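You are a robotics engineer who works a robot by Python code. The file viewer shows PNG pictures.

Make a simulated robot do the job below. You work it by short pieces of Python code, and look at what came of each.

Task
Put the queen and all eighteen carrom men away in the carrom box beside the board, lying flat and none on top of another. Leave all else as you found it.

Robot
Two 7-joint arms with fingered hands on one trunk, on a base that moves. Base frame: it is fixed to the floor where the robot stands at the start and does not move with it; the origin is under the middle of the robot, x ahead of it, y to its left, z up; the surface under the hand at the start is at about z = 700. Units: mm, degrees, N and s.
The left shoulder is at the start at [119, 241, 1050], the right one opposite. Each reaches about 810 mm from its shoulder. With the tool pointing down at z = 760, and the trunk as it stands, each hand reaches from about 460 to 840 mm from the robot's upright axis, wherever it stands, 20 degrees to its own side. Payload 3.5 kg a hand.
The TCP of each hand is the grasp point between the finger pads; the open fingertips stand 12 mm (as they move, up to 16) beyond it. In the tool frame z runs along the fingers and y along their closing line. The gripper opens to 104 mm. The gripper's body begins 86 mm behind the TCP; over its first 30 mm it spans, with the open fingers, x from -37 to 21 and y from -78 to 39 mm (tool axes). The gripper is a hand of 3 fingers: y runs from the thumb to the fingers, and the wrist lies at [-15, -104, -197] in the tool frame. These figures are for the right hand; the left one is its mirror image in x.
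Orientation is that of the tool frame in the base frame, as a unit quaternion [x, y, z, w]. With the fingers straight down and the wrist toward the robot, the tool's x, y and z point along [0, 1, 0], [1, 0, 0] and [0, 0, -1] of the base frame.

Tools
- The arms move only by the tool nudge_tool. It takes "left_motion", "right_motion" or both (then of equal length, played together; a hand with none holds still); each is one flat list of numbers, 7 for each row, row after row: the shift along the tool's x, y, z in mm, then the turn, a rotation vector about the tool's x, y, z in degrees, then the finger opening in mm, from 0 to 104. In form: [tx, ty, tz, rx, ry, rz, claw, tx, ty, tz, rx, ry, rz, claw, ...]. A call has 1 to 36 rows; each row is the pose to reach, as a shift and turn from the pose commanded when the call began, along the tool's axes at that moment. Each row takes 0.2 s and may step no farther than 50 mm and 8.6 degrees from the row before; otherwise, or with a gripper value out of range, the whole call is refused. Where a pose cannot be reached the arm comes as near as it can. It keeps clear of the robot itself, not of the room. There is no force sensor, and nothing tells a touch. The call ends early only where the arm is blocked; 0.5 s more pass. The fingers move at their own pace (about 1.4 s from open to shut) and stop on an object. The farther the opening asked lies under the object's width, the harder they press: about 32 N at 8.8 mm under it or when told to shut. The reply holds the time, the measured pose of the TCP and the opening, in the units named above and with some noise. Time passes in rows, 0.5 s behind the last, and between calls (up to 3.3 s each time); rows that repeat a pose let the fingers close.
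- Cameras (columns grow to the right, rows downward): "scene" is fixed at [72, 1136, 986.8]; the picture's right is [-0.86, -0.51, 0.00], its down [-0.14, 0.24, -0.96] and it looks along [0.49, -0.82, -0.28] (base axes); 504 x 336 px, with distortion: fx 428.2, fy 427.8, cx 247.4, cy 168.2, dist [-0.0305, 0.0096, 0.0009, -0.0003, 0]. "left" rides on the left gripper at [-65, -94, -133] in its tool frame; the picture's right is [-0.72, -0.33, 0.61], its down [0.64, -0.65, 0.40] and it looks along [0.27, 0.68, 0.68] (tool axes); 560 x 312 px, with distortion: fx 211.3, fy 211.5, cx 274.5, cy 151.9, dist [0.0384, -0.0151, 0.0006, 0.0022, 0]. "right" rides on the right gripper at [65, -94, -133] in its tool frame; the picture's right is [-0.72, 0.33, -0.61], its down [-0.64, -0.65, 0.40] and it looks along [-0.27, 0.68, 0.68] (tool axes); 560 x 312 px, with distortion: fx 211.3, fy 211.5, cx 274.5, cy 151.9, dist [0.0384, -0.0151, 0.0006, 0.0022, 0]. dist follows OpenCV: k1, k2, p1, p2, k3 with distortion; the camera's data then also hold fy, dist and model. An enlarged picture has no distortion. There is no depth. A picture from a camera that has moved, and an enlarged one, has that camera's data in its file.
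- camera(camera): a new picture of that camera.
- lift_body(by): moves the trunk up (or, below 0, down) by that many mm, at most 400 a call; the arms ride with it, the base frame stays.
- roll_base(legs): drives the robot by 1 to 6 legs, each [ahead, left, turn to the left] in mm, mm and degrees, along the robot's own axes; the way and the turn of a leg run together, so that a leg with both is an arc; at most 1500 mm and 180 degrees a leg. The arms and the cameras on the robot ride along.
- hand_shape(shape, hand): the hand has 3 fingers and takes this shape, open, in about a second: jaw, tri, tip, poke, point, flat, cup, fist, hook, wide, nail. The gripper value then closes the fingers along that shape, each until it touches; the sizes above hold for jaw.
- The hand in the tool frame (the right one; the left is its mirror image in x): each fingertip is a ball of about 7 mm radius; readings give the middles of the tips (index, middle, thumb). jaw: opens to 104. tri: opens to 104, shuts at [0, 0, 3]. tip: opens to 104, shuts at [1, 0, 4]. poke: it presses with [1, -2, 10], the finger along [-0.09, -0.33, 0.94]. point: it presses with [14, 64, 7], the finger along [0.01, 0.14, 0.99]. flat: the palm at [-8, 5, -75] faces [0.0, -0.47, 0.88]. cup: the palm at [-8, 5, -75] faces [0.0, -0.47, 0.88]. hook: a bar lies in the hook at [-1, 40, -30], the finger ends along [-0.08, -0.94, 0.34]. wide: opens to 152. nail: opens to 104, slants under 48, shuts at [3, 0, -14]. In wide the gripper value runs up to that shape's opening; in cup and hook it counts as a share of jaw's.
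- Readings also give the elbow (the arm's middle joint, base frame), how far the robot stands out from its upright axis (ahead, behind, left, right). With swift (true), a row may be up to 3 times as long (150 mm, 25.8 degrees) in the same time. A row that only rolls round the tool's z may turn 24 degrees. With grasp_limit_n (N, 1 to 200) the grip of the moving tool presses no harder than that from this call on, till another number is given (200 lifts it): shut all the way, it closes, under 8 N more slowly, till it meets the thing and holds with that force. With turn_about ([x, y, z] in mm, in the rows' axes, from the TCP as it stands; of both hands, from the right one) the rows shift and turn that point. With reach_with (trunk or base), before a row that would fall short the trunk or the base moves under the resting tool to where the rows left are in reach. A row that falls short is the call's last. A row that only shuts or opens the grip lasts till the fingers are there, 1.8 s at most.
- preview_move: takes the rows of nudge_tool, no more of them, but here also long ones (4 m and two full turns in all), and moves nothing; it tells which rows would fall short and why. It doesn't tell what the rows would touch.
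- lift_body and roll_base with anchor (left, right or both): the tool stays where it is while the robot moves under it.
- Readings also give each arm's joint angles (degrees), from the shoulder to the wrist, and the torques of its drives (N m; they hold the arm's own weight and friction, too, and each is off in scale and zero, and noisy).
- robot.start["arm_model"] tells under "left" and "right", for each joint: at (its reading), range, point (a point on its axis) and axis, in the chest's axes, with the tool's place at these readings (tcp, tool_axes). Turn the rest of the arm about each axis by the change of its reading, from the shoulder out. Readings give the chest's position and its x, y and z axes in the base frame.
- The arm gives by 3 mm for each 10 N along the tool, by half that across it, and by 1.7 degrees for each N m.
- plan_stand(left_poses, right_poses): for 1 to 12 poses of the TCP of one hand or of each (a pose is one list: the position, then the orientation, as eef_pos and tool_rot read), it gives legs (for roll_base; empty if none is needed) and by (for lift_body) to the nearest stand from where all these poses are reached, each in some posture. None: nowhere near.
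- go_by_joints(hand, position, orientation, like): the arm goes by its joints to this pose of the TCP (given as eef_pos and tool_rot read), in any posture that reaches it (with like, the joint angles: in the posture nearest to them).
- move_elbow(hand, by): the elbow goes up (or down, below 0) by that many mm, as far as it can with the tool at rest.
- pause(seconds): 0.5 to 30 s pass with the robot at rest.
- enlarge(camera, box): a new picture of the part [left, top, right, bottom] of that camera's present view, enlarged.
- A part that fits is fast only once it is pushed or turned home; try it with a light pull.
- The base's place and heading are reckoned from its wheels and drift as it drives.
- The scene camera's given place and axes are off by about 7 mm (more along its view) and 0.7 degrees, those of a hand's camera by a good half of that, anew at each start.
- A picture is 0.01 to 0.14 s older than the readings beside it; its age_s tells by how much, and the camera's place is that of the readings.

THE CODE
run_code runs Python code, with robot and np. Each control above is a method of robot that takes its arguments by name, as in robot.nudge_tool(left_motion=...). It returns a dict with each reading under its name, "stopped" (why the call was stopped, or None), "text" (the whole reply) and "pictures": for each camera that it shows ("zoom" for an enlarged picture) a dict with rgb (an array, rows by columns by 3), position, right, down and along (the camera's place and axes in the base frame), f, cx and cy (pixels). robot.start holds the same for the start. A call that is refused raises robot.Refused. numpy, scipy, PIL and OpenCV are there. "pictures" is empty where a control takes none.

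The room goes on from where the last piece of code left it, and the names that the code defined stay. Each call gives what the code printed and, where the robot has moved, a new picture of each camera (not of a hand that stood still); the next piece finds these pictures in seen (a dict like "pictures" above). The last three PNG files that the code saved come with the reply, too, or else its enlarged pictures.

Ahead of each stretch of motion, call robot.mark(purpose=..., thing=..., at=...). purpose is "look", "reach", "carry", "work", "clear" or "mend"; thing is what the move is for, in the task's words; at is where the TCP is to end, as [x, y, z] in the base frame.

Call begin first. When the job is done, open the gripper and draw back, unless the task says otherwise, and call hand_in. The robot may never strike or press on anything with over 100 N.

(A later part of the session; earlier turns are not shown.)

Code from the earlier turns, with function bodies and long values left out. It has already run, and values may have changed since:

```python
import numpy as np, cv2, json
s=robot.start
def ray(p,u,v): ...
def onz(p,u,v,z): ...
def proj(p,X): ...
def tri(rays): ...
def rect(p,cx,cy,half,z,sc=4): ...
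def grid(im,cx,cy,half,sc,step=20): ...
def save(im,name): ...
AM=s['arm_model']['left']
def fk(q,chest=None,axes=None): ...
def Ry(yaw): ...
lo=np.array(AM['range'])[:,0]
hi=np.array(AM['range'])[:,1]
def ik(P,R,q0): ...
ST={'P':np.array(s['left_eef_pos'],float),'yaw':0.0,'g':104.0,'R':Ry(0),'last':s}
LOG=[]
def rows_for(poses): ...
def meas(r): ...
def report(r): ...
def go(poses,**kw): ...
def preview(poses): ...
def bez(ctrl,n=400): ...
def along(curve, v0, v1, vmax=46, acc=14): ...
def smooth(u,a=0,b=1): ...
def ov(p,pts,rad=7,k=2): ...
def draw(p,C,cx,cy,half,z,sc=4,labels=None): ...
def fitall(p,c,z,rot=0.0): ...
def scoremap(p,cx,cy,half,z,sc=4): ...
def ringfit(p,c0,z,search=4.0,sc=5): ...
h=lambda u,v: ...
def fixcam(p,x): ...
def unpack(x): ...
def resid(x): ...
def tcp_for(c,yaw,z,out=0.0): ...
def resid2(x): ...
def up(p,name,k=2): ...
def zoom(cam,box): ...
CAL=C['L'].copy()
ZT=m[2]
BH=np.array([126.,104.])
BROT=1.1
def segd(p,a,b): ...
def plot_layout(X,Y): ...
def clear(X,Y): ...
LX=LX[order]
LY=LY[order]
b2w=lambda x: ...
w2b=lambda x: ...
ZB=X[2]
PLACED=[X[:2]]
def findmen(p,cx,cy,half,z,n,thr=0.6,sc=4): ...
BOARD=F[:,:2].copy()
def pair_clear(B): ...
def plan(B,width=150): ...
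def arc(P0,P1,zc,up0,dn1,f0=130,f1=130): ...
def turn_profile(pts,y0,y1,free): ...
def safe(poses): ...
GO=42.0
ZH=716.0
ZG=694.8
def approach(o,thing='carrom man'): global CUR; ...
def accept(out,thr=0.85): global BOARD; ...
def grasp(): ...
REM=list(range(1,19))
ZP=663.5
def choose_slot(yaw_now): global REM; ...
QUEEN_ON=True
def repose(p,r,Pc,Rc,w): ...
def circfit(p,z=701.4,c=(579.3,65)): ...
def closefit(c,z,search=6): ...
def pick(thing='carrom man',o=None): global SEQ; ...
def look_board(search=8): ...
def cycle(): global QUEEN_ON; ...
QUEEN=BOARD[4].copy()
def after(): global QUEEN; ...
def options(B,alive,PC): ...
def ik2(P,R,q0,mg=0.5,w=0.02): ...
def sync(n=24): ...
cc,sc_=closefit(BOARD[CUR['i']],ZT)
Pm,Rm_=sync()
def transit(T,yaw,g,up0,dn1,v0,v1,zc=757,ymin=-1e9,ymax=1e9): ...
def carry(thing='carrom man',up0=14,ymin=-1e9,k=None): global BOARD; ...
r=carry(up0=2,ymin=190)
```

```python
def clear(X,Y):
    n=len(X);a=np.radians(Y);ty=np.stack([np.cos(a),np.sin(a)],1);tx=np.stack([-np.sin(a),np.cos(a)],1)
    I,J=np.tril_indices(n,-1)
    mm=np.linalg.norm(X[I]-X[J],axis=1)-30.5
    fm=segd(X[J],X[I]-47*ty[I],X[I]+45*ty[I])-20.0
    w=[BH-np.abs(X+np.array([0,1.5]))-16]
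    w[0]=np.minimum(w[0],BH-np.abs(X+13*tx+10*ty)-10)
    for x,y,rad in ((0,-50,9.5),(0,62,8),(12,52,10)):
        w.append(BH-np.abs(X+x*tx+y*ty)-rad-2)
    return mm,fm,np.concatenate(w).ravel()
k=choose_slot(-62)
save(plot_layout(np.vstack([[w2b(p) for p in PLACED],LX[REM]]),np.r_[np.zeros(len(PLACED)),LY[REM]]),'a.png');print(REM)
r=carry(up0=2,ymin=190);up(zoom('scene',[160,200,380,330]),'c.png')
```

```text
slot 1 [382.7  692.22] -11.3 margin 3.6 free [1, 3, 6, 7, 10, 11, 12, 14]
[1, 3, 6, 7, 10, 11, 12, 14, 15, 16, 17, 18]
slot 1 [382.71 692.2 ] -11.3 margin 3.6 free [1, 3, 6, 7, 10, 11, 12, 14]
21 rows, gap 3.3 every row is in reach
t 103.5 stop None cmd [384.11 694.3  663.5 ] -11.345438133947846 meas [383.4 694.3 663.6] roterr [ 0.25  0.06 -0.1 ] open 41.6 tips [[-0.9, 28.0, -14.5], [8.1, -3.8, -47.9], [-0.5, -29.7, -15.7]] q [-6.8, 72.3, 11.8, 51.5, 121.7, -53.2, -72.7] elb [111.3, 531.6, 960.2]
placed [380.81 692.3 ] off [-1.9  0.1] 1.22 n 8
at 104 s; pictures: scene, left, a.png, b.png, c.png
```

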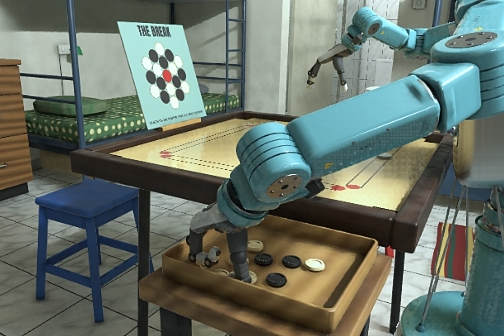

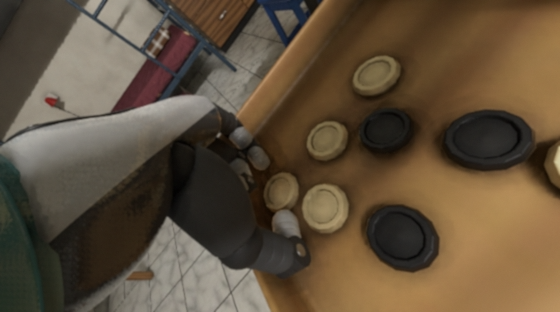

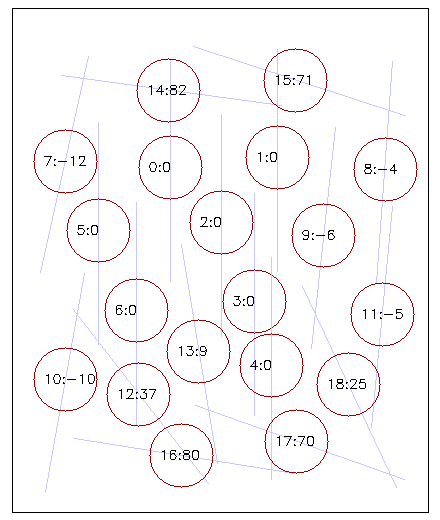

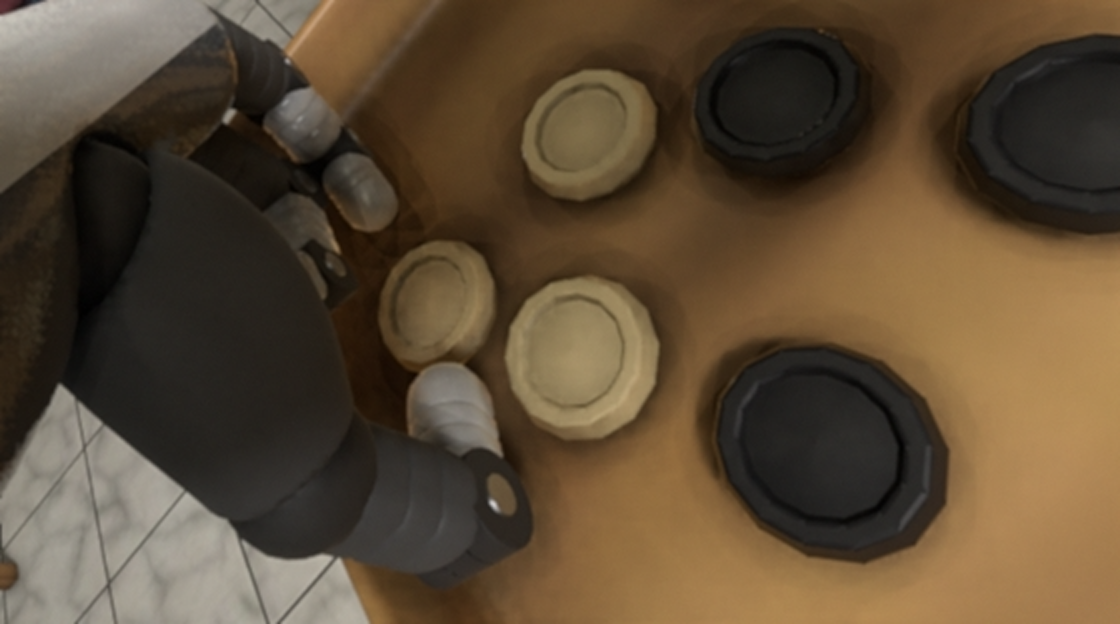

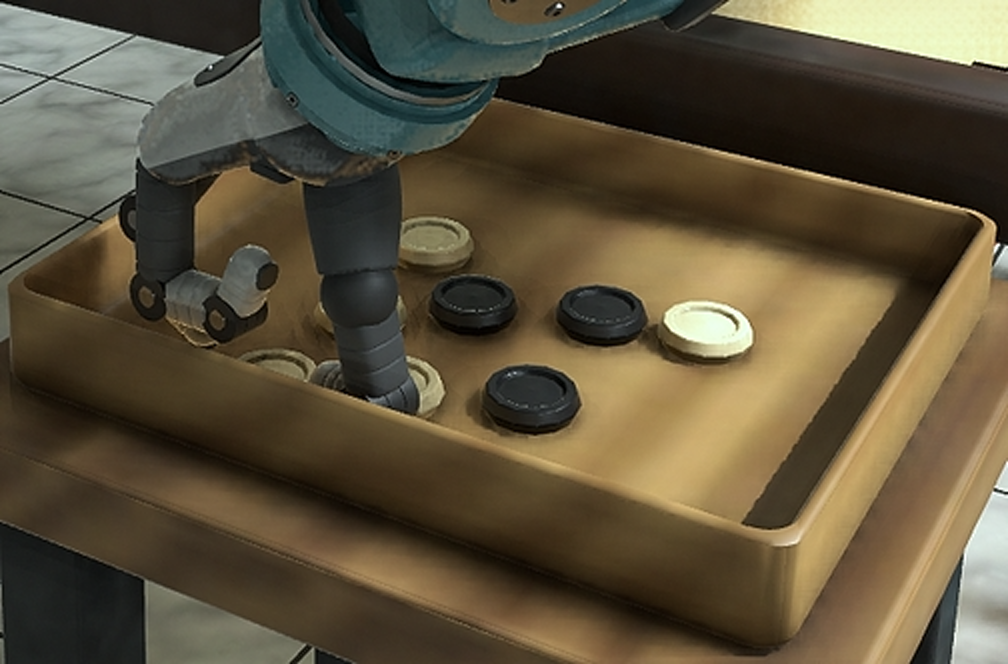

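```python
def approach_rows(o,**kw):
    i,yaw,cl,side,_=o
    T=tcp_for(BOARD[i],yaw,ZH,10*side)
    poses=transit(T,yaw,GO,14,2,5,1.5,**kw)
    probe=[(tcp_for(BOARD[i],yaw,ZG),yaw,GO),(np.array([540,40,670.]),min(yaw,0),GO),(np.array([540,0,650.]),0,GO)]
    pv=robot.preview_move(left_motion=rows_for(poses+probe))
    return poses,pv['text'].split('\n')[0]
SEQ=plan(BOARD);print([(o[0],float(o[1]),round(float(o[2]),1),float(o[3])) for o in SEQ]);print(BOARD)
for kw in ({},{'ymax':420},{'ymin':300}):
    poses,t=approach_rows(SEQ[0],**kw);print(kw,len(poses),t)
```

```text
[(1, 32.0, 1.8, 1.0), (4, 26.0, -4.6, 1.0), (2, -2.0, 2.5, 1.0), (6, -34.0, -1.1, 1.0), (7, -62.0, 0.8, 1.0), (9, 32.0, -0.0, -1.0), (10, 4.0, 5.0, 0.0), (0, 32.0, -1.3, 1.0), (8, -46.0, 6.0, 0.0), (3, 10.0, 6.1, 0.0), (5, 0.0, 30.0, 0.0)]
[[548.7   66.34]
 [534.32  99.67]
 [593.46  87.97]
 [579.06  62.37]
 [563.92  91.7 ]
 [598.18  39.22]
 [613.48  63.94]
 [626.74  31.32]
 [563.29  36.91]
 [612.92   5.76]
 [585.01  12.66]]
{} 19 every row is in reach
{'ymax': 420} 19 every row is in reach
{'ymin': 300} 19 every row is in reach
at 104 s; pictures: scene
```

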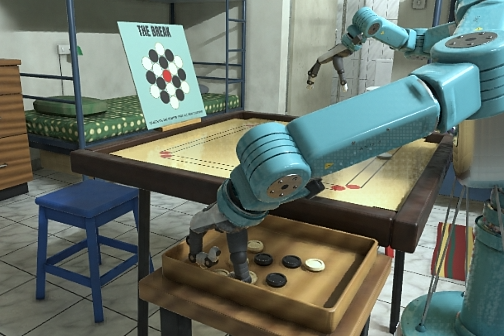

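```python
for o in ((1,-62.0,0,-1,0),(1,-30.0,0,1,0),(1,0.0,0,1,0),(1,16.0,0,1,0)):
    for kw in ({},{'ymax':300}):
        poses,t=approach_rows(o,**kw);print(o[1],kw,len(poses),t[:150])
```

```text
-62.0 {} 19 every row is in reach
-62.0 {'ymax': 300} 26 every row is in reach
-30.0 {} 19 every row is in reach
-30.0 {'ymax': 300} 19 every row is in reach
0.0 {} 19 every row is in reach
0.0 {'ymax': 300} 19 every row is in reach
16.0 {} 19 every row is in reach
16.0 {'ymax': 300} 19 every row is in reach
at 104 s; pictures: scene
```

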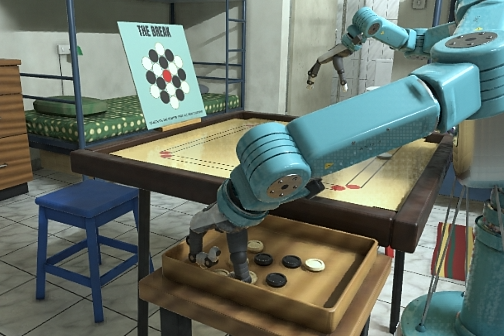

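```python
AX=np.array(AM['axis']);AX/=np.linalg.norm(AX,axis=1)[:,None];PT=np.array(AM['point']);AT=np.array(AM['at'])
CH=np.array([100.,-.5,1055]);CA=np.array(s['chest axes'])
def rod(a,t):
    K=np.array([[0,-a[2],a[1]],[a[2],0,-a[0]],[-a[1],a[0],0]]);return np.eye(3)+np.sin(t)*K+(1-np.cos(t))*K@K
def fkJ(q):
    R=CA.T.copy();t=CH.copy();ax=[];pt=[]
    for i in range(7):
        ax.append(R@AX[i]);pt.append(R@PT[i]+t);Ri=rod(AX[i],np.radians(q[i]-AT[i]))
        t=t+R@(PT[i]-Ri@PT[i]);R=R@Ri
    P=R@np.array(AM['tcp'])+t;ax=np.array(ax);pt=np.array(pt)
    return P,R@np.array(AM['tool_axes']).T,np.vstack([np.cross(ax,P-pt).T/1000,ax.T]),pt[3]
def simq(q,P0,y0,poses,k=0.0,qref=None,sub=3,trace=False):
    q=np.array(q,float);qref=(lo+hi)/2 if qref is None else qref;tr=[]
    for P1,y1,_ in poses:
        for a in np.arange(1,sub+1)/sub:
            Pt=P0+(P1-P0)*a;Rt=Ry(y0+(y1-y0)*a)
            for it in range(2):
                P,R,J,el=fkJ(q);E=Rt@R.T;e=np.r_[(Pt-P)/1000,.5*np.array([E[2,1]-E[1,2],E[0,2]-E[2,0],E[1,0]-E[0,1]])]
                Jp=J.T@np.linalg.inv(J@J.T+1e-6*np.eye(6));dq=np.degrees(Jp@e)
                if it==0: dq+=k/sub*(np.eye(7)-Jp@J)@(qref-q)
                q=np.clip(q+dq,lo,hi)
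        P0,y0=P1,y1;tr.append(np.r_[q,el])
    return np.array(tr) if trace else q
def yaw_of(r): R=meas(r)[1];return np.degrees(np.arctan2(R[1,1],R[0,1]))
cases=[];keep=dict(ST)
for a,b in zip(LOG[5:],LOG[6:]):
    Pa,Pb=meas(a)[0],meas(b)[0]
    if np.linalg.norm(Pa-Pb)<200 or a['time']>90: continue
    ST.update(P=Pa,yaw=yaw_of(a))
    poses=transit(Pb,yaw_of(b),0,14,2,5,1.5) if Pb[1]<400 else transit(Pb,yaw_of(b),0,14,16,2.5,1)
    cases.append((a['left_joint angles'],Pa,yaw_of(a),poses,np.array(b['left_joint angles'])))
ST.update(keep)
for k,qref in ((0,None),(.02,None),(.05,None),(.02,AT),(.05,AT),(.02,np.zeros(7)),(.05,np.zeros(7))):
    print(k,qref is None,[round(np.abs(simq(q,P,y,ps,k,qref)-qe).max()) for q,P,y,ps,qe in cases])
```

```text
0 True [2, 11, 2, 1, 1, 0, 0, 1, 2, 0, 0, 3, 118]
0.02 True [2, 7, 1, 1, 1, 1, 1, 1, 3, 4, 2, 3, 119]
0.05 True [6, 4, 1, 1, 2, 2, 1, 4, 3, 8, 3, 9, 119]
0.02 False [0, 10, 1, 2, 1, 3, 4, 5, 4, 6, 4, 6, 121]
0.05 False [1, 9, 3, 3, 1, 7, 6, 11, 5, 12, 6, 14, 124]
0.02 False [5, 3, 5, 4, 2, 3, 4, 3, 6, 7, 5, 5, 120]
0.05 False [13, 3, 10, 6, 5, 5, 8, 6, 10, 12, 9, 10, 123]
at 104 s; pictures: none, as the robot has not moved
```

```python
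np.set_printoptions(precision=1,suppress=True,linewidth=170)
for c_ in (cases[-1],cases[-3],cases[-5]):
    q,P,y,ps,qe=c_;tr=simq(q,P,y,ps,0.01,trace=True);print('min q1',tr[:,0].min().round(),'max q2',tr[:,1].max().round(),'max q4',tr[:,3].max().round(),qe)
q,P,y,ps,qe=cases[-1];print(simq(q,P,y,ps,0.01,trace=True))
for kw in ({},{'ymax':420},{'ymin':300}):
    poses,t=approach_rows(SEQ[0],**kw);tr=simq(ST['last']['left_joint angles'],ST['P'],ST['yaw'],poses,0.01,trace=True)
    print(kw,'min q1',tr[:,0].min().round(),'max q2',tr[:,1].max().round(),'max q4',tr[:,3].max().round(),tr[-1])
```

```text
min q1 -29.0 max q2 71.0 max q4 130.0 [-66.4 146.7  53.8 107.9  66.9 -22.1  27.2]
min q1 -22.0 max q2 62.0 max q4 133.0 [ 50.3  18.2 -48.5 108.5  28.3 -79.8  18.9]
min q1 -29.0 max q2 52.0 max q4 140.0 [ 50.4   9.1 -48.6 102.5  15.9 -84.1  28.1]
[[-21.8  51.5  50.1  73.3  93.8 -68.4 -65.9  28.8 489.6 903.4]
 [-23.9  51.8  53.4  76.4  93.5 -70.2 -63.1  23.9 491.2 909.3]
 [-26.7  51.4  57.7  83.1  92.5 -72.1 -57.2  15.1 490.7 914.9]
 [-28.8  50.2  59.9  93.2  90.8 -73.1 -49.6   6.  487.3 915.9]
 [-29.4  49.2  58.8 102.5  88.9 -72.7 -43.    2.2 484.3 913.7]
 [-28.9  49.4  55.5 109.9  87.1 -71.5 -38.3   4.4 484.3 911.8]
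 [-27.7  50.7  50.8 116.1  84.9 -69.8 -33.4  11.5 487.3 911.4]
 [-25.7  53.3  44.9 121.3  82.2 -67.6 -28.   24.5 493.7 913.5]
 [-22.3  57.5  37.2 125.4  79.3 -64.8 -22.   44.8 503.3 919.4]
 [-16.4  63.5  26.6 128.2  76.2 -61.  -15.   73.8 515.3 931.3]
 [ -3.5  71.3   8.8 129.7  73.2 -55.6  -6.9 113.3 527.  952.5]
 [ 19.1  67.4 -12.5 129.8  68.5 -60.5  -2.9 154.9 515.3 928. ]
 [ 31.5  57.6 -22.3 128.4  63.9 -68.7  -2.3 190.7 488.5 891.6]
 [ 39.9  48.9 -29.5 125.5  60.3 -74.1  -2.3 226.6 457.7 868.1]
 [ 46.   40.8 -35.3 121.2  57.3 -77.1  -3.1 258.9 424.4 853.8]
 [ 50.   34.4 -39.7 116.   55.6 -77.8  -5.4 282.2 395.3 846.7]
 [ 51.9  30.2 -42.5 111.5  54.4 -77.   -7.6 294.3 375.  842.3]
 [ 51.8  28.5 -44.  108.7  53.6 -75.3  -9.6 296.1 366.5 838.4]
 [ 51.3  28.4 -44.3 108.   53.2 -74.4 -10.1 294.1 365.9 836.5]]
{} min q1 -66.0 max q2 147.0 max q4 134.0 [ -66.   147.    61.1  112.9   51.1  -87.4  134.5  385.3  383.2 1072.2]
{'ymax': 420} min q1 -66.0 max q2 147.0 max q4 133.0 [ -66.   147.    61.1  112.9   51.1  -87.4  134.5  385.3  383.2 1072.2]
{'ymin': 300} min q1 -66.0 max q2 147.0 max q4 134.0 [ -66.   147.    61.1  112.9   51.1  -87.4  134.5  385.3  383.2 1072.2]
at 104 s; pictures: scene
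```

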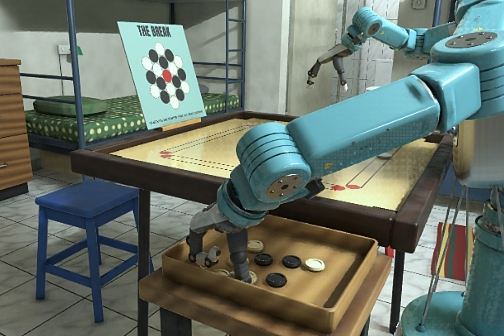

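```python
_arc=arc;BULGE=0.0
def arc(P0,P1,zc,up0,dn1,f0=130,f1=130):
    cv=_arc(P0,P1,zc,up0,dn1,f0,f1);d=(np.array(P1)-P0)[:2];L=np.linalg.norm(d);d=d/L
    t=(cv[:,:2]-np.array(P0)[:2])@d/L;n=np.array([d[1],-d[0]]);n=n if n[0]>0 else -n
    cv[:,:2]+=BULGE*(4*t*(1-t))[:,None]*n
    return cv
def selfmove(q,dz):
    q=np.array(q,float);P,R,J,el=fkJ(q);z1=el[2]+dz
    for it in range(300):
        P_,R_,J,el=fkJ(q);n=np.linalg.svd(J)[2][-1]
        if fkJ(q+n)[3][2]>fkJ(q-n)[3][2]: n=-n
        if el[2]<=z1 or fkJ(q+n)[3][2]>=el[2]: break
        q=q+n
    return simq(q,P,ST['yaw'],[(P,ST['yaw'],0)])
q0=np.array(ST['last']['left_joint angles'])
for dz in (0,-30,-50,-70):
    q=selfmove(q0,dz) if dz else q0
    for BULGE in (0,60,120):
        T=tcp_for(BOARD[1],32,ZH,10);poses=transit(T,32,GO,14,2,5,1.5);tr=simq(q,ST['P'],ST['yaw'],poses,0.01,trace=True)
        print(dz,BULGE,len(poses),q,'max q2',tr[:,1].max().round(),'min elbow z',tr[:,9].min().round(),tr[-1])
BULGE=0
```

```text
0 0 19 [ -6.8  72.3  11.8  51.5 121.7 -53.2 -72.7] max q2 147.0 min elbow z 962.0 [ -66.   147.    61.1  112.9   51.1  -87.4  134.5  385.3  383.2 1072.2]
0 60 19 [ -6.8  72.3  11.8  51.5 121.7 -53.2 -72.7] max q2 147.0 min elbow z 962.0 [ -66.   147.    61.1  112.9   51.1  -87.4  134.5  385.3  383.2 1072.2]
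0 120 20 [ -6.8  72.3  11.8  51.5 121.7 -53.2 -72.7] max q2 147.0 min elbow z 962.0 [ -66.   147.    61.1  112.9   51.1  -87.4  134.5  385.3  383.2 1072.2]
-30 0 19 [  0.1  64.7  22.9  51.1 102.6 -61.4 -68.9] max q2 72.0 min elbow z 808.0 [  48.9   13.5  -51.   109.5   -3.3 -113.5   76.2  296.   288.9  808.3]
-30 60 19 [  0.1  64.7  22.9  51.1 102.6 -61.4 -68.9] max q2 89.0 min elbow z 830.0 [  55.3   17.8  -58.6  109.5    5.3 -113.4   85.   316.8  309.2  830.4]
-30 120 20 [  0.1  64.7  22.9  51.1 102.6 -61.4 -68.9] max q2 81.0 min elbow z 810.0 [  49.4   13.9  -51.6  109.5   -2.6 -113.6   77.   297.9  290.8  810.1]
-50 0 19 [  5.   60.1  29.8  51.1  91.2 -66.9 -68.2] max q2 62.0 min elbow z 794.0 [  44.5    9.6  -45.5  109.5  -10.  -112.8   69.5  279.7  270.4  794.2]
-50 60 19 [  5.   60.1  29.8  51.1  91.2 -66.9 -68.2] max q2 63.0 min elbow z 799.0 [  45.9   11.   -47.3  109.5   -7.7 -113.1   71.7  285.3  276.9  798.7]
-50 120 20 [  5.   60.1  29.8  51.1  91.2 -66.9 -68.2] max q2 67.0 min elbow z 799.0 [  46.1   11.1  -47.5  109.5   -7.5 -113.2   72.   285.8  277.6  799.2]
-70 0 19 [ 11.5  54.9  38.1  51.1  77.9 -73.6 -68.9] max q2 56.0 min elbow z 780.0 [  39.1    3.7  -38.6  109.5  -18.8 -110.7   60.5  257.7  241.6  779.9]
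-70 60 19 [ 11.5  54.9  38.1  51.1  77.9 -73.6 -68.9] max q2 56.0 min elbow z 783.0 [  40.4    5.2  -40.3  109.5  -16.6 -111.3   62.7  263.1  249.1  783. ]
-70 120 20 [ 11.5  54.9  38.1  51.1  77.9 -73.6 -68.9] max q2 57.0 min elbow z 784.0 [  40.8    5.7  -40.8  109.5  -15.9 -111.5   63.4  264.8  251.4  784. ]
at 104 s; pictures: none, as the robot has not moved
```

```python
BULGE=0.0;YAWS=np.arange(-62,29,2.0)
def approach(o,thing='carrom man'):
    global CUR
    i,yaw,cl,side,_=o;CUR={'c':BOARD[i].copy(),'yaw':float(yaw),'side':side,'i':i}
    T=tcp_for(BOARD[i],yaw,ZH,10*side);best=None
    for kw in ({},{'ymax':330},{'ymin':300}):
        poses=transit(T,yaw,GO,14,2,5,1.5,**kw)
        if np.abs(np.diff([ST['yaw']]+[p[1] for p in poses])).max()>8.5: continue
        tr=simq(ST['last']['left_joint angles'],ST['P'],ST['yaw'],poses,0.01,trace=True)
        sc_=max(tr[:,1].max(),62)+0.5*len(poses)
        if best is None or sc_<best[0]-1: best=(sc_,poses,tr,kw)
    _,poses,tr,kw=best;print('model max q2',tr[:,1].max().round(),'min elbow z',tr[:,9].min().round(),'q6',tr[:,5].min().round(),kw)
    assert tr[:,1].max()<66.5 and tr[:,9].min()>782,'elbow'
    gap=safe(poses);pv=robot.preview_move(left_motion=rows_for(poses));print(len(poses),'rows, gap',round(gap,1),pv['text'].split('\n')[0])
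    assert gap>2.5 and 'every row is in reach' in pv['text'],pv['text']
    robot.mark(purpose='reach',thing=thing,at=[float(x) for x in tcp_for(BOARD[i],yaw,ZG)])
    r=go(poses);assert r['stopped'] is None and 'out of reach' not in r['text'] and r['left_joint angles'][1]<80,r['text']
    return r
def pick(thing='carrom man',o=None):
    global SEQ
    SEQ=plan(BOARD)
    if o is None: o=SEQ[0]
    print('next',BOARD[o[0]],[float(round(x,1)) for x in o[1:4]],'hard left',sum(q[3]!=0 for q in SEQ))
    if np.linalg.norm(BOARD[o[0]]-QUEEN)<12 and QUEEN_ON: thing='queen'
    approach(o,thing);CUR['thing']=thing
    pc,out=look_board();i=CUR['i'];cc,sc_=closefit(BOARD[i],ZT)
    ok=out[:,2]>.85;print('hover fit',np.round(out[i],1),'close',cc-BOARD[i],round(sc_,2),'view shift',np.median(out[ok,:2],0) if ok.any() else None)
    assert sc_>0.72 and np.abs(cc-BOARD[i]).max()<4.5,'look first'
    old=BOARD[i].copy();out[:,:2]*=0.6;accept(out);BOARD[i]=old+0.7*(cc-old)
    grasp();after()
SEQ=plan(BOARD);print([(o[0],float(o[1]),round(float(o[2]),1),float(o[3])) for o in SEQ])
robot.mark(purpose='reach',thing='carrom man',at=[float(x) for x in tcp_for(BOARD[SEQ[0][0]],SEQ[0][1],ZG)])
r=robot.move_elbow(hand='left',by=-52);ST['last']=r;report(r)
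Pm,Rm_=sync();ST['P']=Pm;ST['R']=Rm_
pick()
```

```text
[(1, 28.0, 0.2, 1.0), (4, 26.0, -4.6, 1.0), (2, -2.0, 2.5, 1.0), (6, -34.0, -1.1, 1.0), (7, -62.0, 0.8, 1.0), (9, 28.0, -1.5, -1.0), (10, 4.0, 5.0, 0.0), (0, 28.0, -2.9, 1.0), (8, -46.0, 6.0, 0.0), (3, 10.0, 6.1, 0.0), (5, 0.0, 30.0, 0.0)]
t 104.6 stop None cmd [384.1 694.3 663.5] -11.345438133947846 meas [383.  694.2 663.6] roterr [ 0.2 -0.   0.1] open 41.8 tips [[-0.9, 28.0, -14.5], [9.7, -4.5, -46.9], [-0.5, -29.7, -15.7]] q [4.4, 60.5, 28.8, 51.1, 92.5, -66.0, -68.5] elb [115.5, 510.3, 912.1]
commanded [384.  694.  664.2] was [384.1 694.3 663.5] rot [0.1 0.  0. ] rms 0.6810820727341199
next [534.3  99.7] [28.0, 0.2, 1.0] hard left 7
model max q2 62.0 min elbow z 796.0 q6 -114.0 {}
19 rows, gap 3.7 every row is in reach
t 108.8 stop None cmd [529.4 111.  716. ] 28.0 meas [529.5 111.1 715.7] roterr [0.1 0.2 0.2] open 41.8 tips [[-0.9, 28.0, -14.5], [9.7, -4.5, -46.9], [-0.5, -29.7, -15.7]] q [45.5, 12.0, -47.0, 110.6, -6.5, -111.2, 68.9] elb [283.9, 283.5, 797.5]
hover fit [-1.9 -0.5  1.2] close [-2.9 -2.6] 1.25 view shift [-0.5  0.3]
t 111.8 stop None cmd [532.1 100.4 694.8] 28.0 meas [532.3 100.9 696.4] roterr [-0.   0.2  0.2] open 24.4 tips [[-2.4, 18.9, -13.7], [8.3, -4.5, -51.3], [-2.3, -22.9, -14.5]] q [45.0, 11.4, -49.0, 106.8, -7.1, -107.8, 71.2] elb [280.7, 274.6, 797.0]
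tip gap 41.8 mid [ -2.3  -2.  -14.1] man in tool [ -2.7  -0.7 -13. ] 0.98
[[1.3, -0.9, 1.5], [0.7, 0.5, 0.9], [2.3, 0.3, 1.3], [1.9, 0.1, 1.3], [1.9, -0.7, 1.0], [2.1, -0.1, 1.5], [1.9, 0.7, 1.3], [2.5, 0.1, 1.2], [1.9, -0.3, 1.3], [2.1, -0.5, 1.1], [-1.3, -0.7, 1.2]]
at 112 s; pictures: scene, left, b.png, a.png
```

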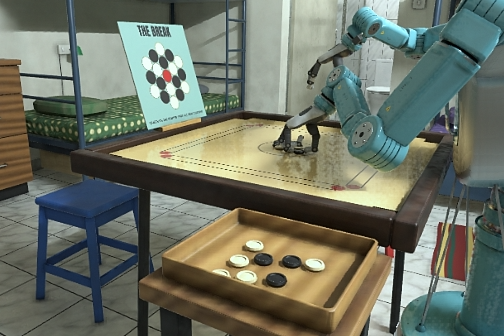

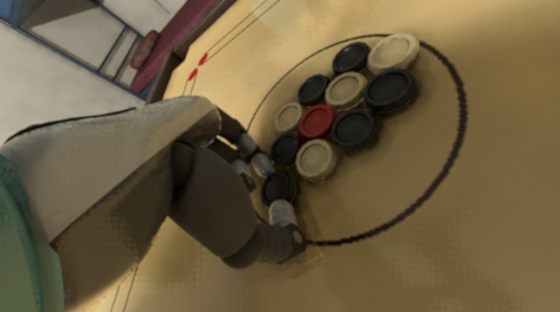

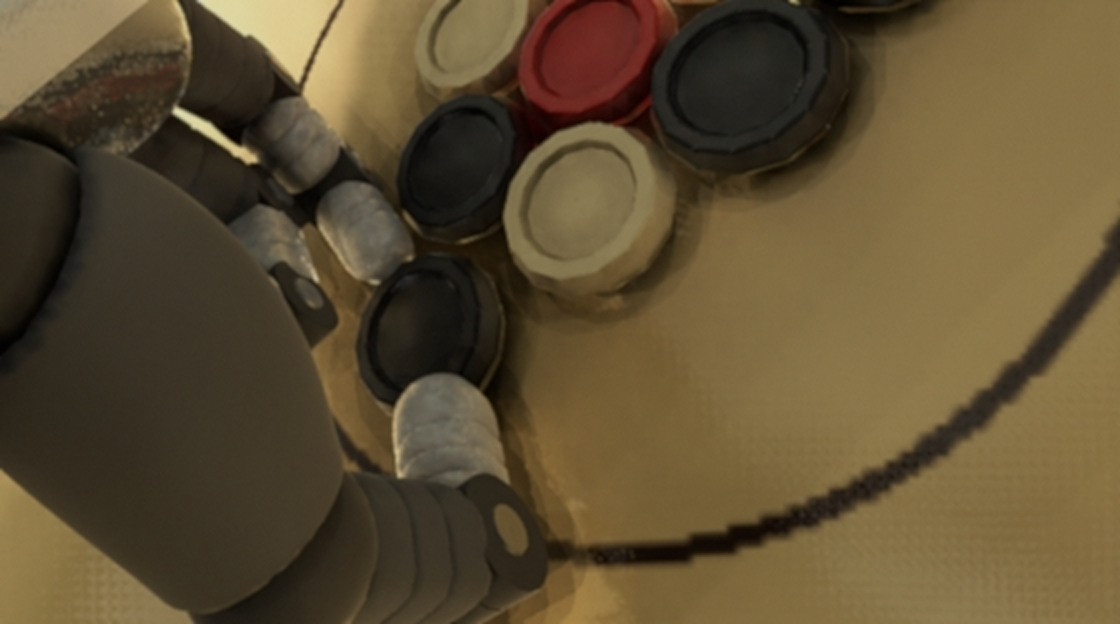

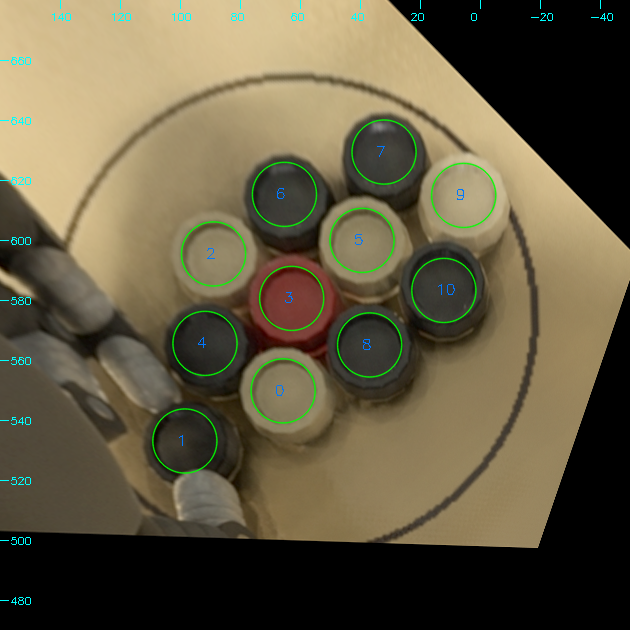

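```python
def armgap(tr):
    w=1e9
    for row in tr:
        P,R,J,el=fkJ(row[:7]);wr=P+R@np.array([15,-104,-197.])
        for t,rad in ((0,62),(.5,50),(1,50)):
            X=el+(wr-el)*t
            dx=max(0,155-X[0]);dy=max(0,X[1]-482);inner=min(X[0]-200,432-X[1])
            dfr=np.linalg.norm([np.hypot(dx,dy)+max(0,inner),X[2]-722]);db=np.linalg.norm([dx,dy,X[2]-702])
            w=min(w,dfr-rad,db-rad)
    return w
def carry(thing='carrom man',up0=14,ymin=-1e9,k=None):
    global BOARD
    k0=choose_slot(ST['yaw']);k=k0 if k is None else k
    yaw=float(LY[k]+BROT);c=b2w(LX[k])
    ft=np.array(ST['last']['left_fingertips']);mid=(ft[0]+ft[2])/2
    T=np.r_[c,ZP]-Ry(yaw)@np.array([(mid[0]+CUR['rel'][0])/2,0.6*mid[1],0])
    poses=transit(T,yaw,0,up0,16,2.5,1.0,ymin=ymin)+[(T,yaw,GO)]
    tr=simq(ST['last']['left_joint angles'],ST['P'],ST['yaw'],poses,0.01,trace=True);ag=armgap(tr)
    gap=safe(poses);pv=robot.preview_move(left_motion=rows_for(poses));print(len(poses),'rows, gap',round(gap,1),'arm gap',round(ag),'max q2',tr[:,1].max().round(),'end',tr[-1],pv['text'].split('\n')[0])
    assert gap>3 and ag>15 and tr[:,1].max()<68 and 'every row is in reach' in pv['text'],pv['text']
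    robot.mark(purpose='carry',thing=thing,at=[float(x) for x in T])
    r=go(poses);assert 'out of reach' not in r['text'] and r['stopped'] is None,r['text']
    REM.remove(k);BOARD=np.delete(BOARD,CUR['i'],0)
    z=zoom('left',[200,100,440,290]);pc=fixcam(z,CAL);cc,sc_=ringfit(pc,c,ZB,10);PLACED.append(cc)
    print('placed',cc,'off',cc-c,round(sc_,2),'n',len(PLACED));up(z,'b.png');return r
cycle()
```

```text
slot 11 [267.  653.3] 39.0 margin 4.4 free [3, 6, 7, 10, 11, 12, 14]
21 rows, gap 6.8 arm gap 22 max q2 49.0 end [-29.8  33.3  55.3 101.4  50.6 -54.4   5.6 -41.3 425.4 871.5] left hand would fall short: row 9, 10, 11, 12 (row 9: joint 4 at its end (1 is at the shoulder); short by 34.0 mm and 1.0 degrees; another posture of the arm reaches the last pose; with reach_with the robot looks for a place from which the rows are in reach)
Traceback (most recent call last):
  File "code55", line 27, in <module>
    cycle()
    ~~~~~^^
  File "code36", line 6, in cycle
    r=carry(th);up(zoom('scene',[160,200,380,330]),'c.png')
  File "code55", line 21, in carry
    assert gap>3 and ag>15 and tr[:,1].max()<68 and 'every row is in reach' in pv['text'],pv['text']
           ^^^^^^^^^^^^^^^^^^^^^^^^^^^^^^^^^^^^^^^^^^^^^^^^^^^^^^^^^^^^^^^^^^^^^^^^^^^^^^
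AssertionError: left hand would fall short: row 9, 10, 11, 12 (row 9: joint 4 at its end (1 is at the shoulder); short by 34.0 mm and 1.0 degrees; another posture of the arm reaches the last pose; with reach_with the robot looks for a place from which the rows are in reach)
left fingertips at the last pose, as now bent (base frame): [[282.0, 667.0, 677.0], [258.0, 660.0, 715.0], [250.0, 641.0, 679.0]]
at 112 s; pictures: scene
```

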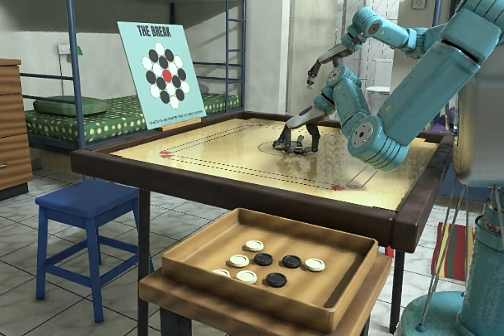

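```python
def best_path(T,yaw,g,up0,dn1,v0,v1,kws):
    global BULGE
    best=None
    for BULGE in (0,30,60,90,120):
        for kw in kws:
            poses=transit(T,yaw,g,up0,dn1,v0,v1,**kw)
            if np.abs(np.diff([ST['yaw']]+[p[1] for p in poses])).max()>8.5: continue
            tr=simq(ST['last']['left_joint angles'],ST['P'],ST['yaw'],poses,0.01,trace=True)
            cost=max(tr[:,1].max()-60,0)+3*max(tr[:,3].max()-135,0)+2*max(-111-tr[:-2,5].min(),0)+max(0,22-armgap(tr))+10*max(0,3.2-safe(poses))+0.6*len(poses)+BULGE*0.01+0.5*bool(kw)
            if best is None or cost<best[0]: best=(cost,poses,tr,kw,BULGE)
    _,poses,tr,kw,b=best;BULGE=0;ag=armgap(tr);gap=safe(poses)
    pv=robot.preview_move(left_motion=rows_for(poses))
    print(len(poses),'rows bulge',b,kw,'gap',round(gap,1),'arm gap',round(ag),'max q2,q4',tr[:,[1,3]].max(0).round(),'min q6',tr[:,5].min().round(),pv['text'].split('\n')[0])
    assert gap>2.5 and ag>14 and tr[:,1].max()<66.5 and 'every row is in reach' in pv['text'],pv['text']
    return poses
def approach(o,thing='carrom man'):
    global CUR
    i,yaw,cl,side,_=o;CUR={'c':BOARD[i].copy(),'yaw':float(yaw),'side':side,'i':i}
    poses=best_path(tcp_for(BOARD[i],yaw,ZH,10*side),yaw,GO,14,2,5,1.5,({},{'ymax':330},{'ymin':300}))
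    robot.mark(purpose='reach',thing=thing,at=[float(x) for x in tcp_for(BOARD[i],yaw,ZG)])
    r=go(poses);assert r['stopped'] is None and 'out of reach' not in r['text'] and r['left_joint angles'][1]<80,r['text']
    return r
def carry(thing='carrom man',k=None):
    global BOARD
    k0=choose_slot(ST['yaw']);k=k0 if k is None else k
    yaw=float(LY[k]+BROT);c=b2w(LX[k])
    ft=np.array(ST['last']['left_fingertips']);mid=(ft[0]+ft[2])/2
    T=np.r_[c,ZP]-Ry(yaw)@np.array([(mid[0]+CUR['rel'][0])/2,0.6*mid[1],0])
    poses=best_path(T,yaw,0,14,16,2.5,1.0,({},{'ymin':250}))+[(T,yaw,GO)]
    robot.mark(purpose='carry',thing=thing,at=[float(x) for x in T])
    r=go(poses);assert 'out of reach' not in r['text'] and r['stopped'] is None,r['text']
    REM.remove(k);BOARD=np.delete(BOARD,CUR['i'],0)
    z=zoom('left',[200,100,440,290]);pc=fixcam(z,CAL);cc,sc_=ringfit(pc,c,ZB,10);PLACED.append(cc)
    print('placed',cc,'off',cc-c,round(sc_,2),'n',len(PLACED));up(z,'b.png');return r
cycle()
```

```text
slot 11 [267.  653.3] 38.9 margin 4.4 free [3, 6, 7, 10, 11, 12, 14]
21 rows bulge 120 {} gap 6.8 arm gap 33 max q2,q4 [ 53. 120.] min q6 -113.0 every row is in reach
t 117.2 stop None cmd [266.3 656.1 663.5] 38.94732148247026 meas [266.6 656.5 663.8] roterr [ 0.  -0.3  0. ] open 42.0 tips [[-0.6, 29.4, -13.0], [7.9, -4.8, -48.3], [-0.3, -28.4, -14.8]] q [-26.2, 31.2, 56.5, 101.2, 49.4, -57.0, 2.4] elb [-36.5, 417.4, 858.8]
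placed [266.3 652. ] off [-0.7 -1.3] 1.07 n 9
check [266.5 653.6] 1.17
next [565.5  91.7] [26.0, -5.1, 1.0] hard left 6
20 rows bulge 90 {} gap 6.8 arm gap 44 max q2,q4 [ 54. 124.] min q6 -110.0 every row is in reach
t 121.6 stop None cmd [561.  103.1 716. ] 26.0 meas [559.9 102.5 715.8] roterr [ 0.1 -0.1  0.1] open 42.0 tips [[-0.6, 29.4, -13.0], [7.9, -4.8, -48.3], [-0.3, -28.4, -14.8]] q [49.8, 11.1, -47.5, 103.6, -3.4, -106.5, 68.0] elb [304.0, 276.4, 810.5]
hover fit [-1.5  1.3  1.1] close [-1.8  0.9] 1.17 view shift [-1.2  0.9]
t 124.3 stop None cmd [564.2  94.8 694.8] 26.0 meas [562.4  93.5 695.1] roterr [ 0.1 -0.1  0.1] open 24.7 tips [[-2.3, 18.7, -13.9], [8.3, -4.0, -49.2], [-1.5, -21.5, -15.1]] q [48.7, 10.0, -48.4, 99.9, -4.8, -102.9, 69.2] elb [297.0, 273.0, 806.4]
tip gap 40.2 mid [ -1.9  -1.4 -14.5] man in tool [ -2.7  -0.1 -14.3] 0.93
scene fit 3 1.21; [[0.3, -6.1, 1.3], [1.5, -5.5, 1.2], [0.5, -5.3, 1.3], [-0.7, -3.6, 1.2], [2.1, -3.3, 1.4], [3.1, -3.1, 1.2], [2.5, -1.3, 1.2], [-1.5, -4.3, 1.3], [0.3, -0.9, 1.2], [0.1, -2.3, 1.3]]
at 124 s; pictures: scene, left, c.png, b.png, a.png
```

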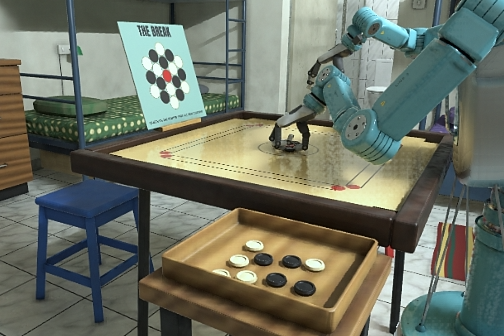

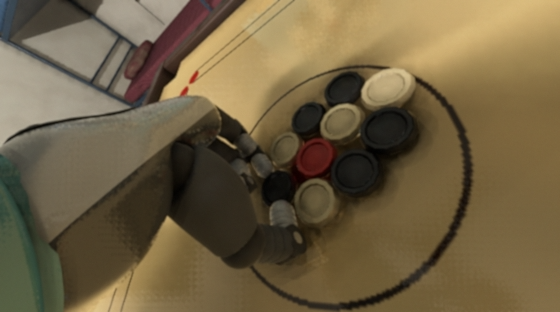

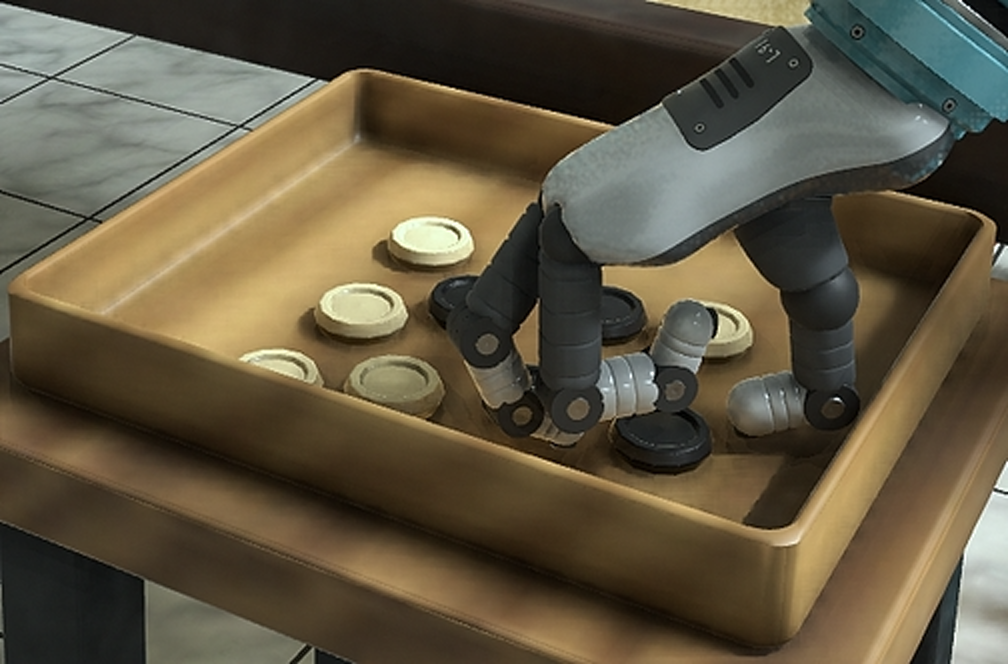

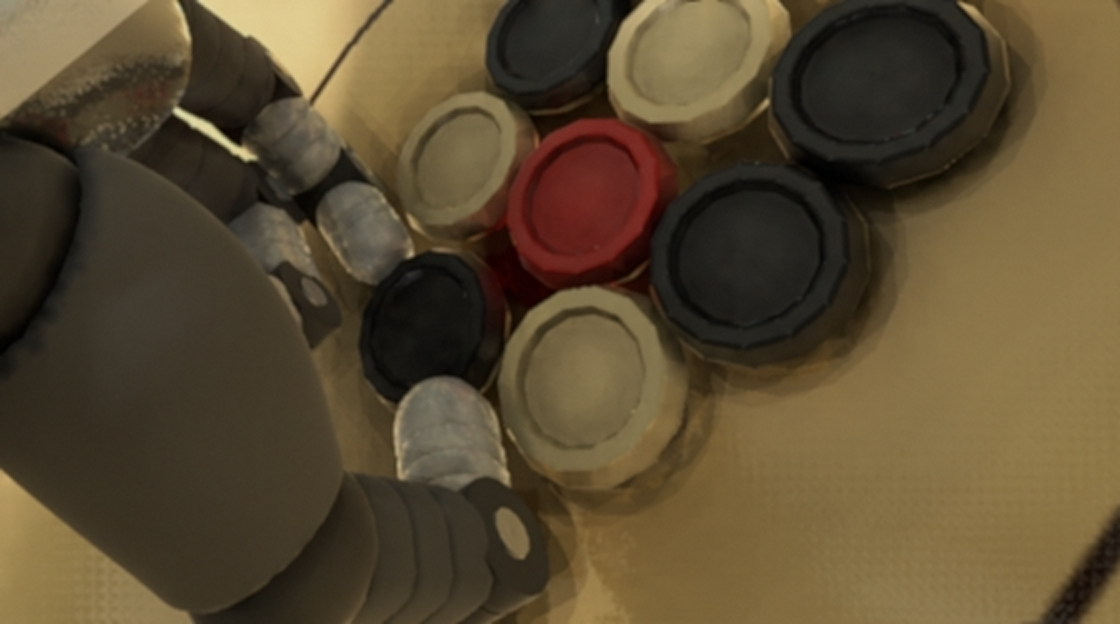

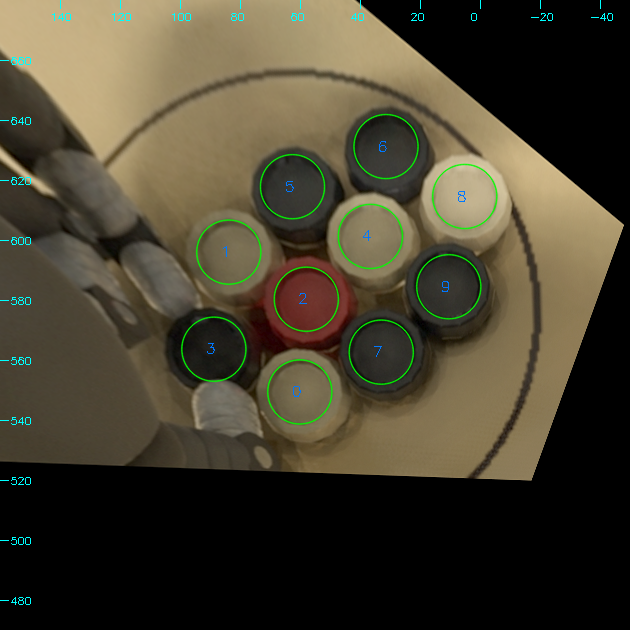

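```python
def cycle(k=None):
    global QUEEN_ON
    th=CUR.get('thing','carrom man')
    r=carry(th,k);up(zoom('scene',[160,200,380,330]),'c.png')
    if th=='queen': QUEEN_ON=False
    P,R=meas(r);cc,sc_=closefit(PLACED[-1],ZB,5);print('check',cc,round(sc_,2))
    assert sc_>0.75 and np.linalg.norm(cc-P[:2])<12,'look first'
    PLACED[-1]=cc
    if len(BOARD): pick()
cycle(14)
```

```text
slot 14 [419.5 641.2] 83.1 margin 6.6 free [3, 6, 7, 12, 14]
19 rows bulge 30 {'ymin': 250} gap 3.9 arm gap 44 max q2,q4 [ 49. 122.] min q6 -110.0 every row is in reach
t 129.6 stop None cmd [417.3 642.3 663.5] 83.12532272823216 meas [415.5 643.  663.3] roterr [ 0.1  0.2 -0.1] open 41.7 tips [[-1.0, 28.6, -14.2], [9.0, -4.3, -47.8], [-1.6, -29.4, -14.7]] q [8.2, 47.7, 17.2, 91.6, 12.7, -84.7, 72.6] elb [118.4, 470.0, 851.8]
placed [420.2 641.3] off [0.7 0.1] 1.27 n 10
check [420.4 641.2] 1.23
next [595.9  83.7] [2.0, 1.3, 1.0] hard left 4
18 rows bulge 0 {} gap 3.9 arm gap 46 max q2,q4 [ 51. 123.] min q6 -109.0 every row is in reach
t 133.7 stop None cmd [596.5  96.1 716. ] 2.0 meas [596.7  95.7 713.7] roterr [-0.1  0.1 -0.2] open 41.7 tips [[-1.0, 28.6, -14.2], [9.2, -3.6, -46.9], [-1.6, -29.4, -14.7]] q [53.2, 16.3, -45.9, 99.5, 10.6, -88.7, 48.2] elb [311.0, 307.7, 828.5]
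hover fit [-2.1 -0.9  1.2] close [-2.2 -0.9] 1.31 view shift [-1.9 -0.1]
t 136.7 stop None cmd [595.3  85.4 694.8] 2.0 meas [595.3  85.2 695.4] roterr [-0.1 -0.1  0.1] open 25.0 tips [[-3.2, 19.5, -14.2], [8.8, -4.1, -52.0], [-1.7, -21.1, -15.3]] q [51.7, 14.9, -47.1, 97.0, 8.3, -86.0, 49.2] elb [308.6, 298.1, 822.9]
tip gap 40.6 mid [ -2.5  -0.8 -14.8] man in tool [ -1.1  -1.7 -14. ] 0.99
[[-0.7, 0.5, 1.3], [-0.3, 1.1, 0.9], [-0.9, 0.3, 1.2], [-0.5, 0.5, 1.4], [-0.5, -0.3, 1.0], [-0.1, 0.3, 1.1], [-0.3, 0.3, 1.4], [-0.5, 0.3, 1.2], [-0.3, 0.5, 1.3]]
at 137 s; pictures: scene, left, c.png, b.png, a.png
```

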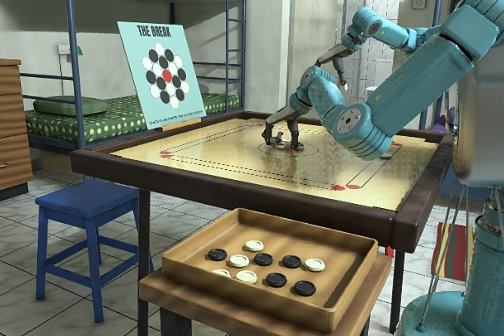

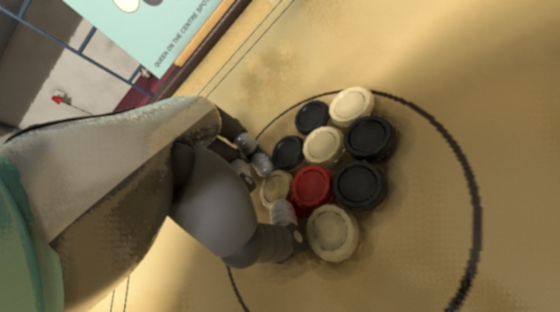

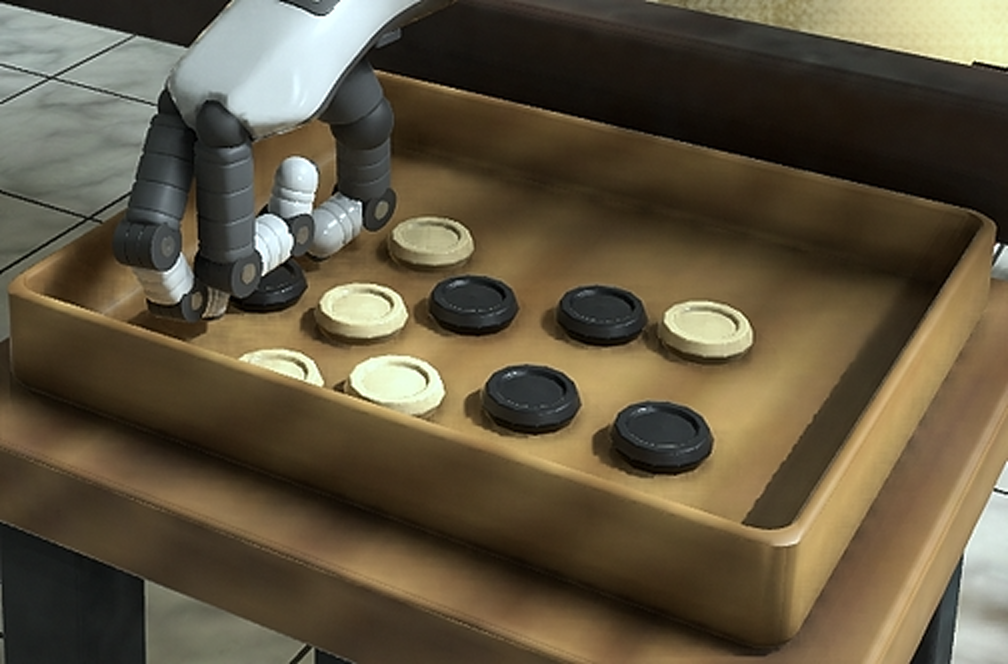

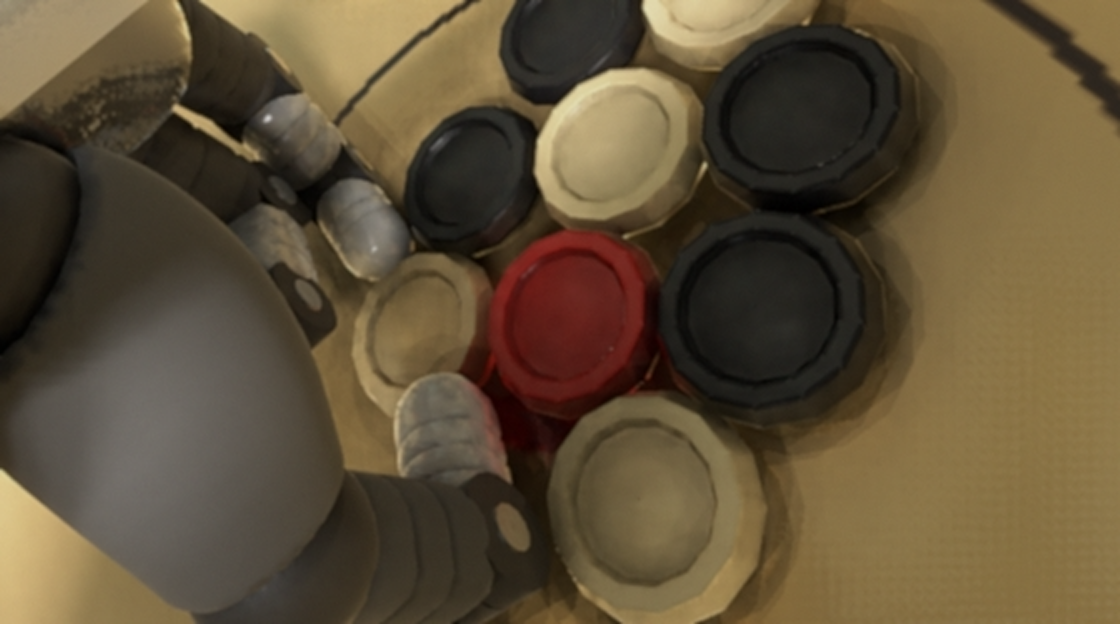

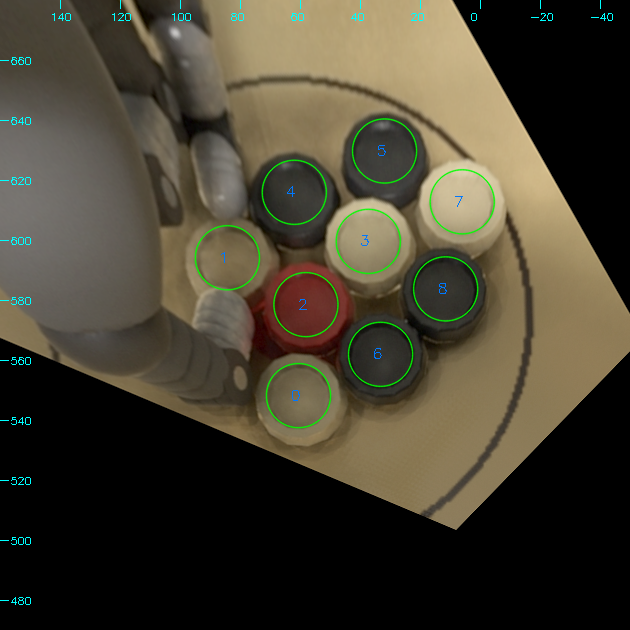

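```python
print([(o[0],float(o[1]),round(float(o[2]),1),float(o[3])) for o in plan(np.delete(BOARD,CUR['i'],0))])
cycle()
```

```text
[(3, -28.0, -0.6, 1.0), (4, -62.0, 3.4, 0.0), (6, 28.0, -2.2, -1.0), (7, 6.0, 3.2, 0.0), (5, -24.0, -1.7, -1.0), (0, -62.0, 5.3, 0.0), (1, 16.0, 5.8, 0.0), (2, 0.0, 30.0, 0.0)]
slot 3 [381.7 532.4] -3.1 margin 6.6 free [3, 6, 7, 12, 15]
17 rows bulge 0 {} gap 6.0 arm gap 54 max q2,q4 [ 66. 131.] min q6 -96.0 every row is in reach
t 141.3 stop None cmd [382.3 534.1 663.5] -3.0592744901648774 meas [382.4 534.3 664. ] roterr [ 0.1  0.1 -0.3] open 42.7 tips [[-0.9, 28.1, -13.7], [9.0, -4.1, -48.9], [-2.2, -28.7, -14.9]] q [-27.2, 50.4, 35.8, 104.3, 69.9, -48.3, -17.7] elb [11.9, 480.5, 903.0]
placed [382.4 531.1] off [ 0.7 -1.3] 1.18 n 11
check [382.4 531. ] 1.22
next [615.9  61.9] [-28.0, -0.6, 1.0] hard left 3
17 rows bulge 0 {'ymax': 330} gap 6.0 arm gap 72 max q2,q4 [ 72. 129.] min q6 -83.0 every row is in reach
Traceback (most recent call last):
  File "code57", line 10, in cycle
    if len(BOARD): pick()
                   ~~~~^^
  File "code54", line 26, in pick
    approach(o,thing);CUR['thing']=thing
    ~~~~~~~~^^^^^^^^^
  File "code56", line 20, in approach
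    poses=best_path(tcp_for(BOARD[i],yaw,ZH,10*side),yaw,GO,14,2,5,1.5,({},{'ymax':330},{'ymin':300}))
  File "code56", line 15, in best_path
    assert gap>2.5 and ag>14 and tr[:,1].max()<66.5 and 'every row is in reach' in pv['text'],pv['text']
           ^^^^^^^^^^^^^^^^^^^^^^^^^^^^^^^^^^^^^^^^^^^^^^^^^^^^^^^^^^^^^^^^^^^^^^^^^^^^^^^^^^
AssertionError: every row is in reach
left fingertips at the last pose, as now bent (base frame): [[646.0, 59.0, 730.0], [623.0, 82.0, 765.0], [596.0, 85.0, 731.0]]
at 141 s; pictures: scene, left, b.png, c.png
```

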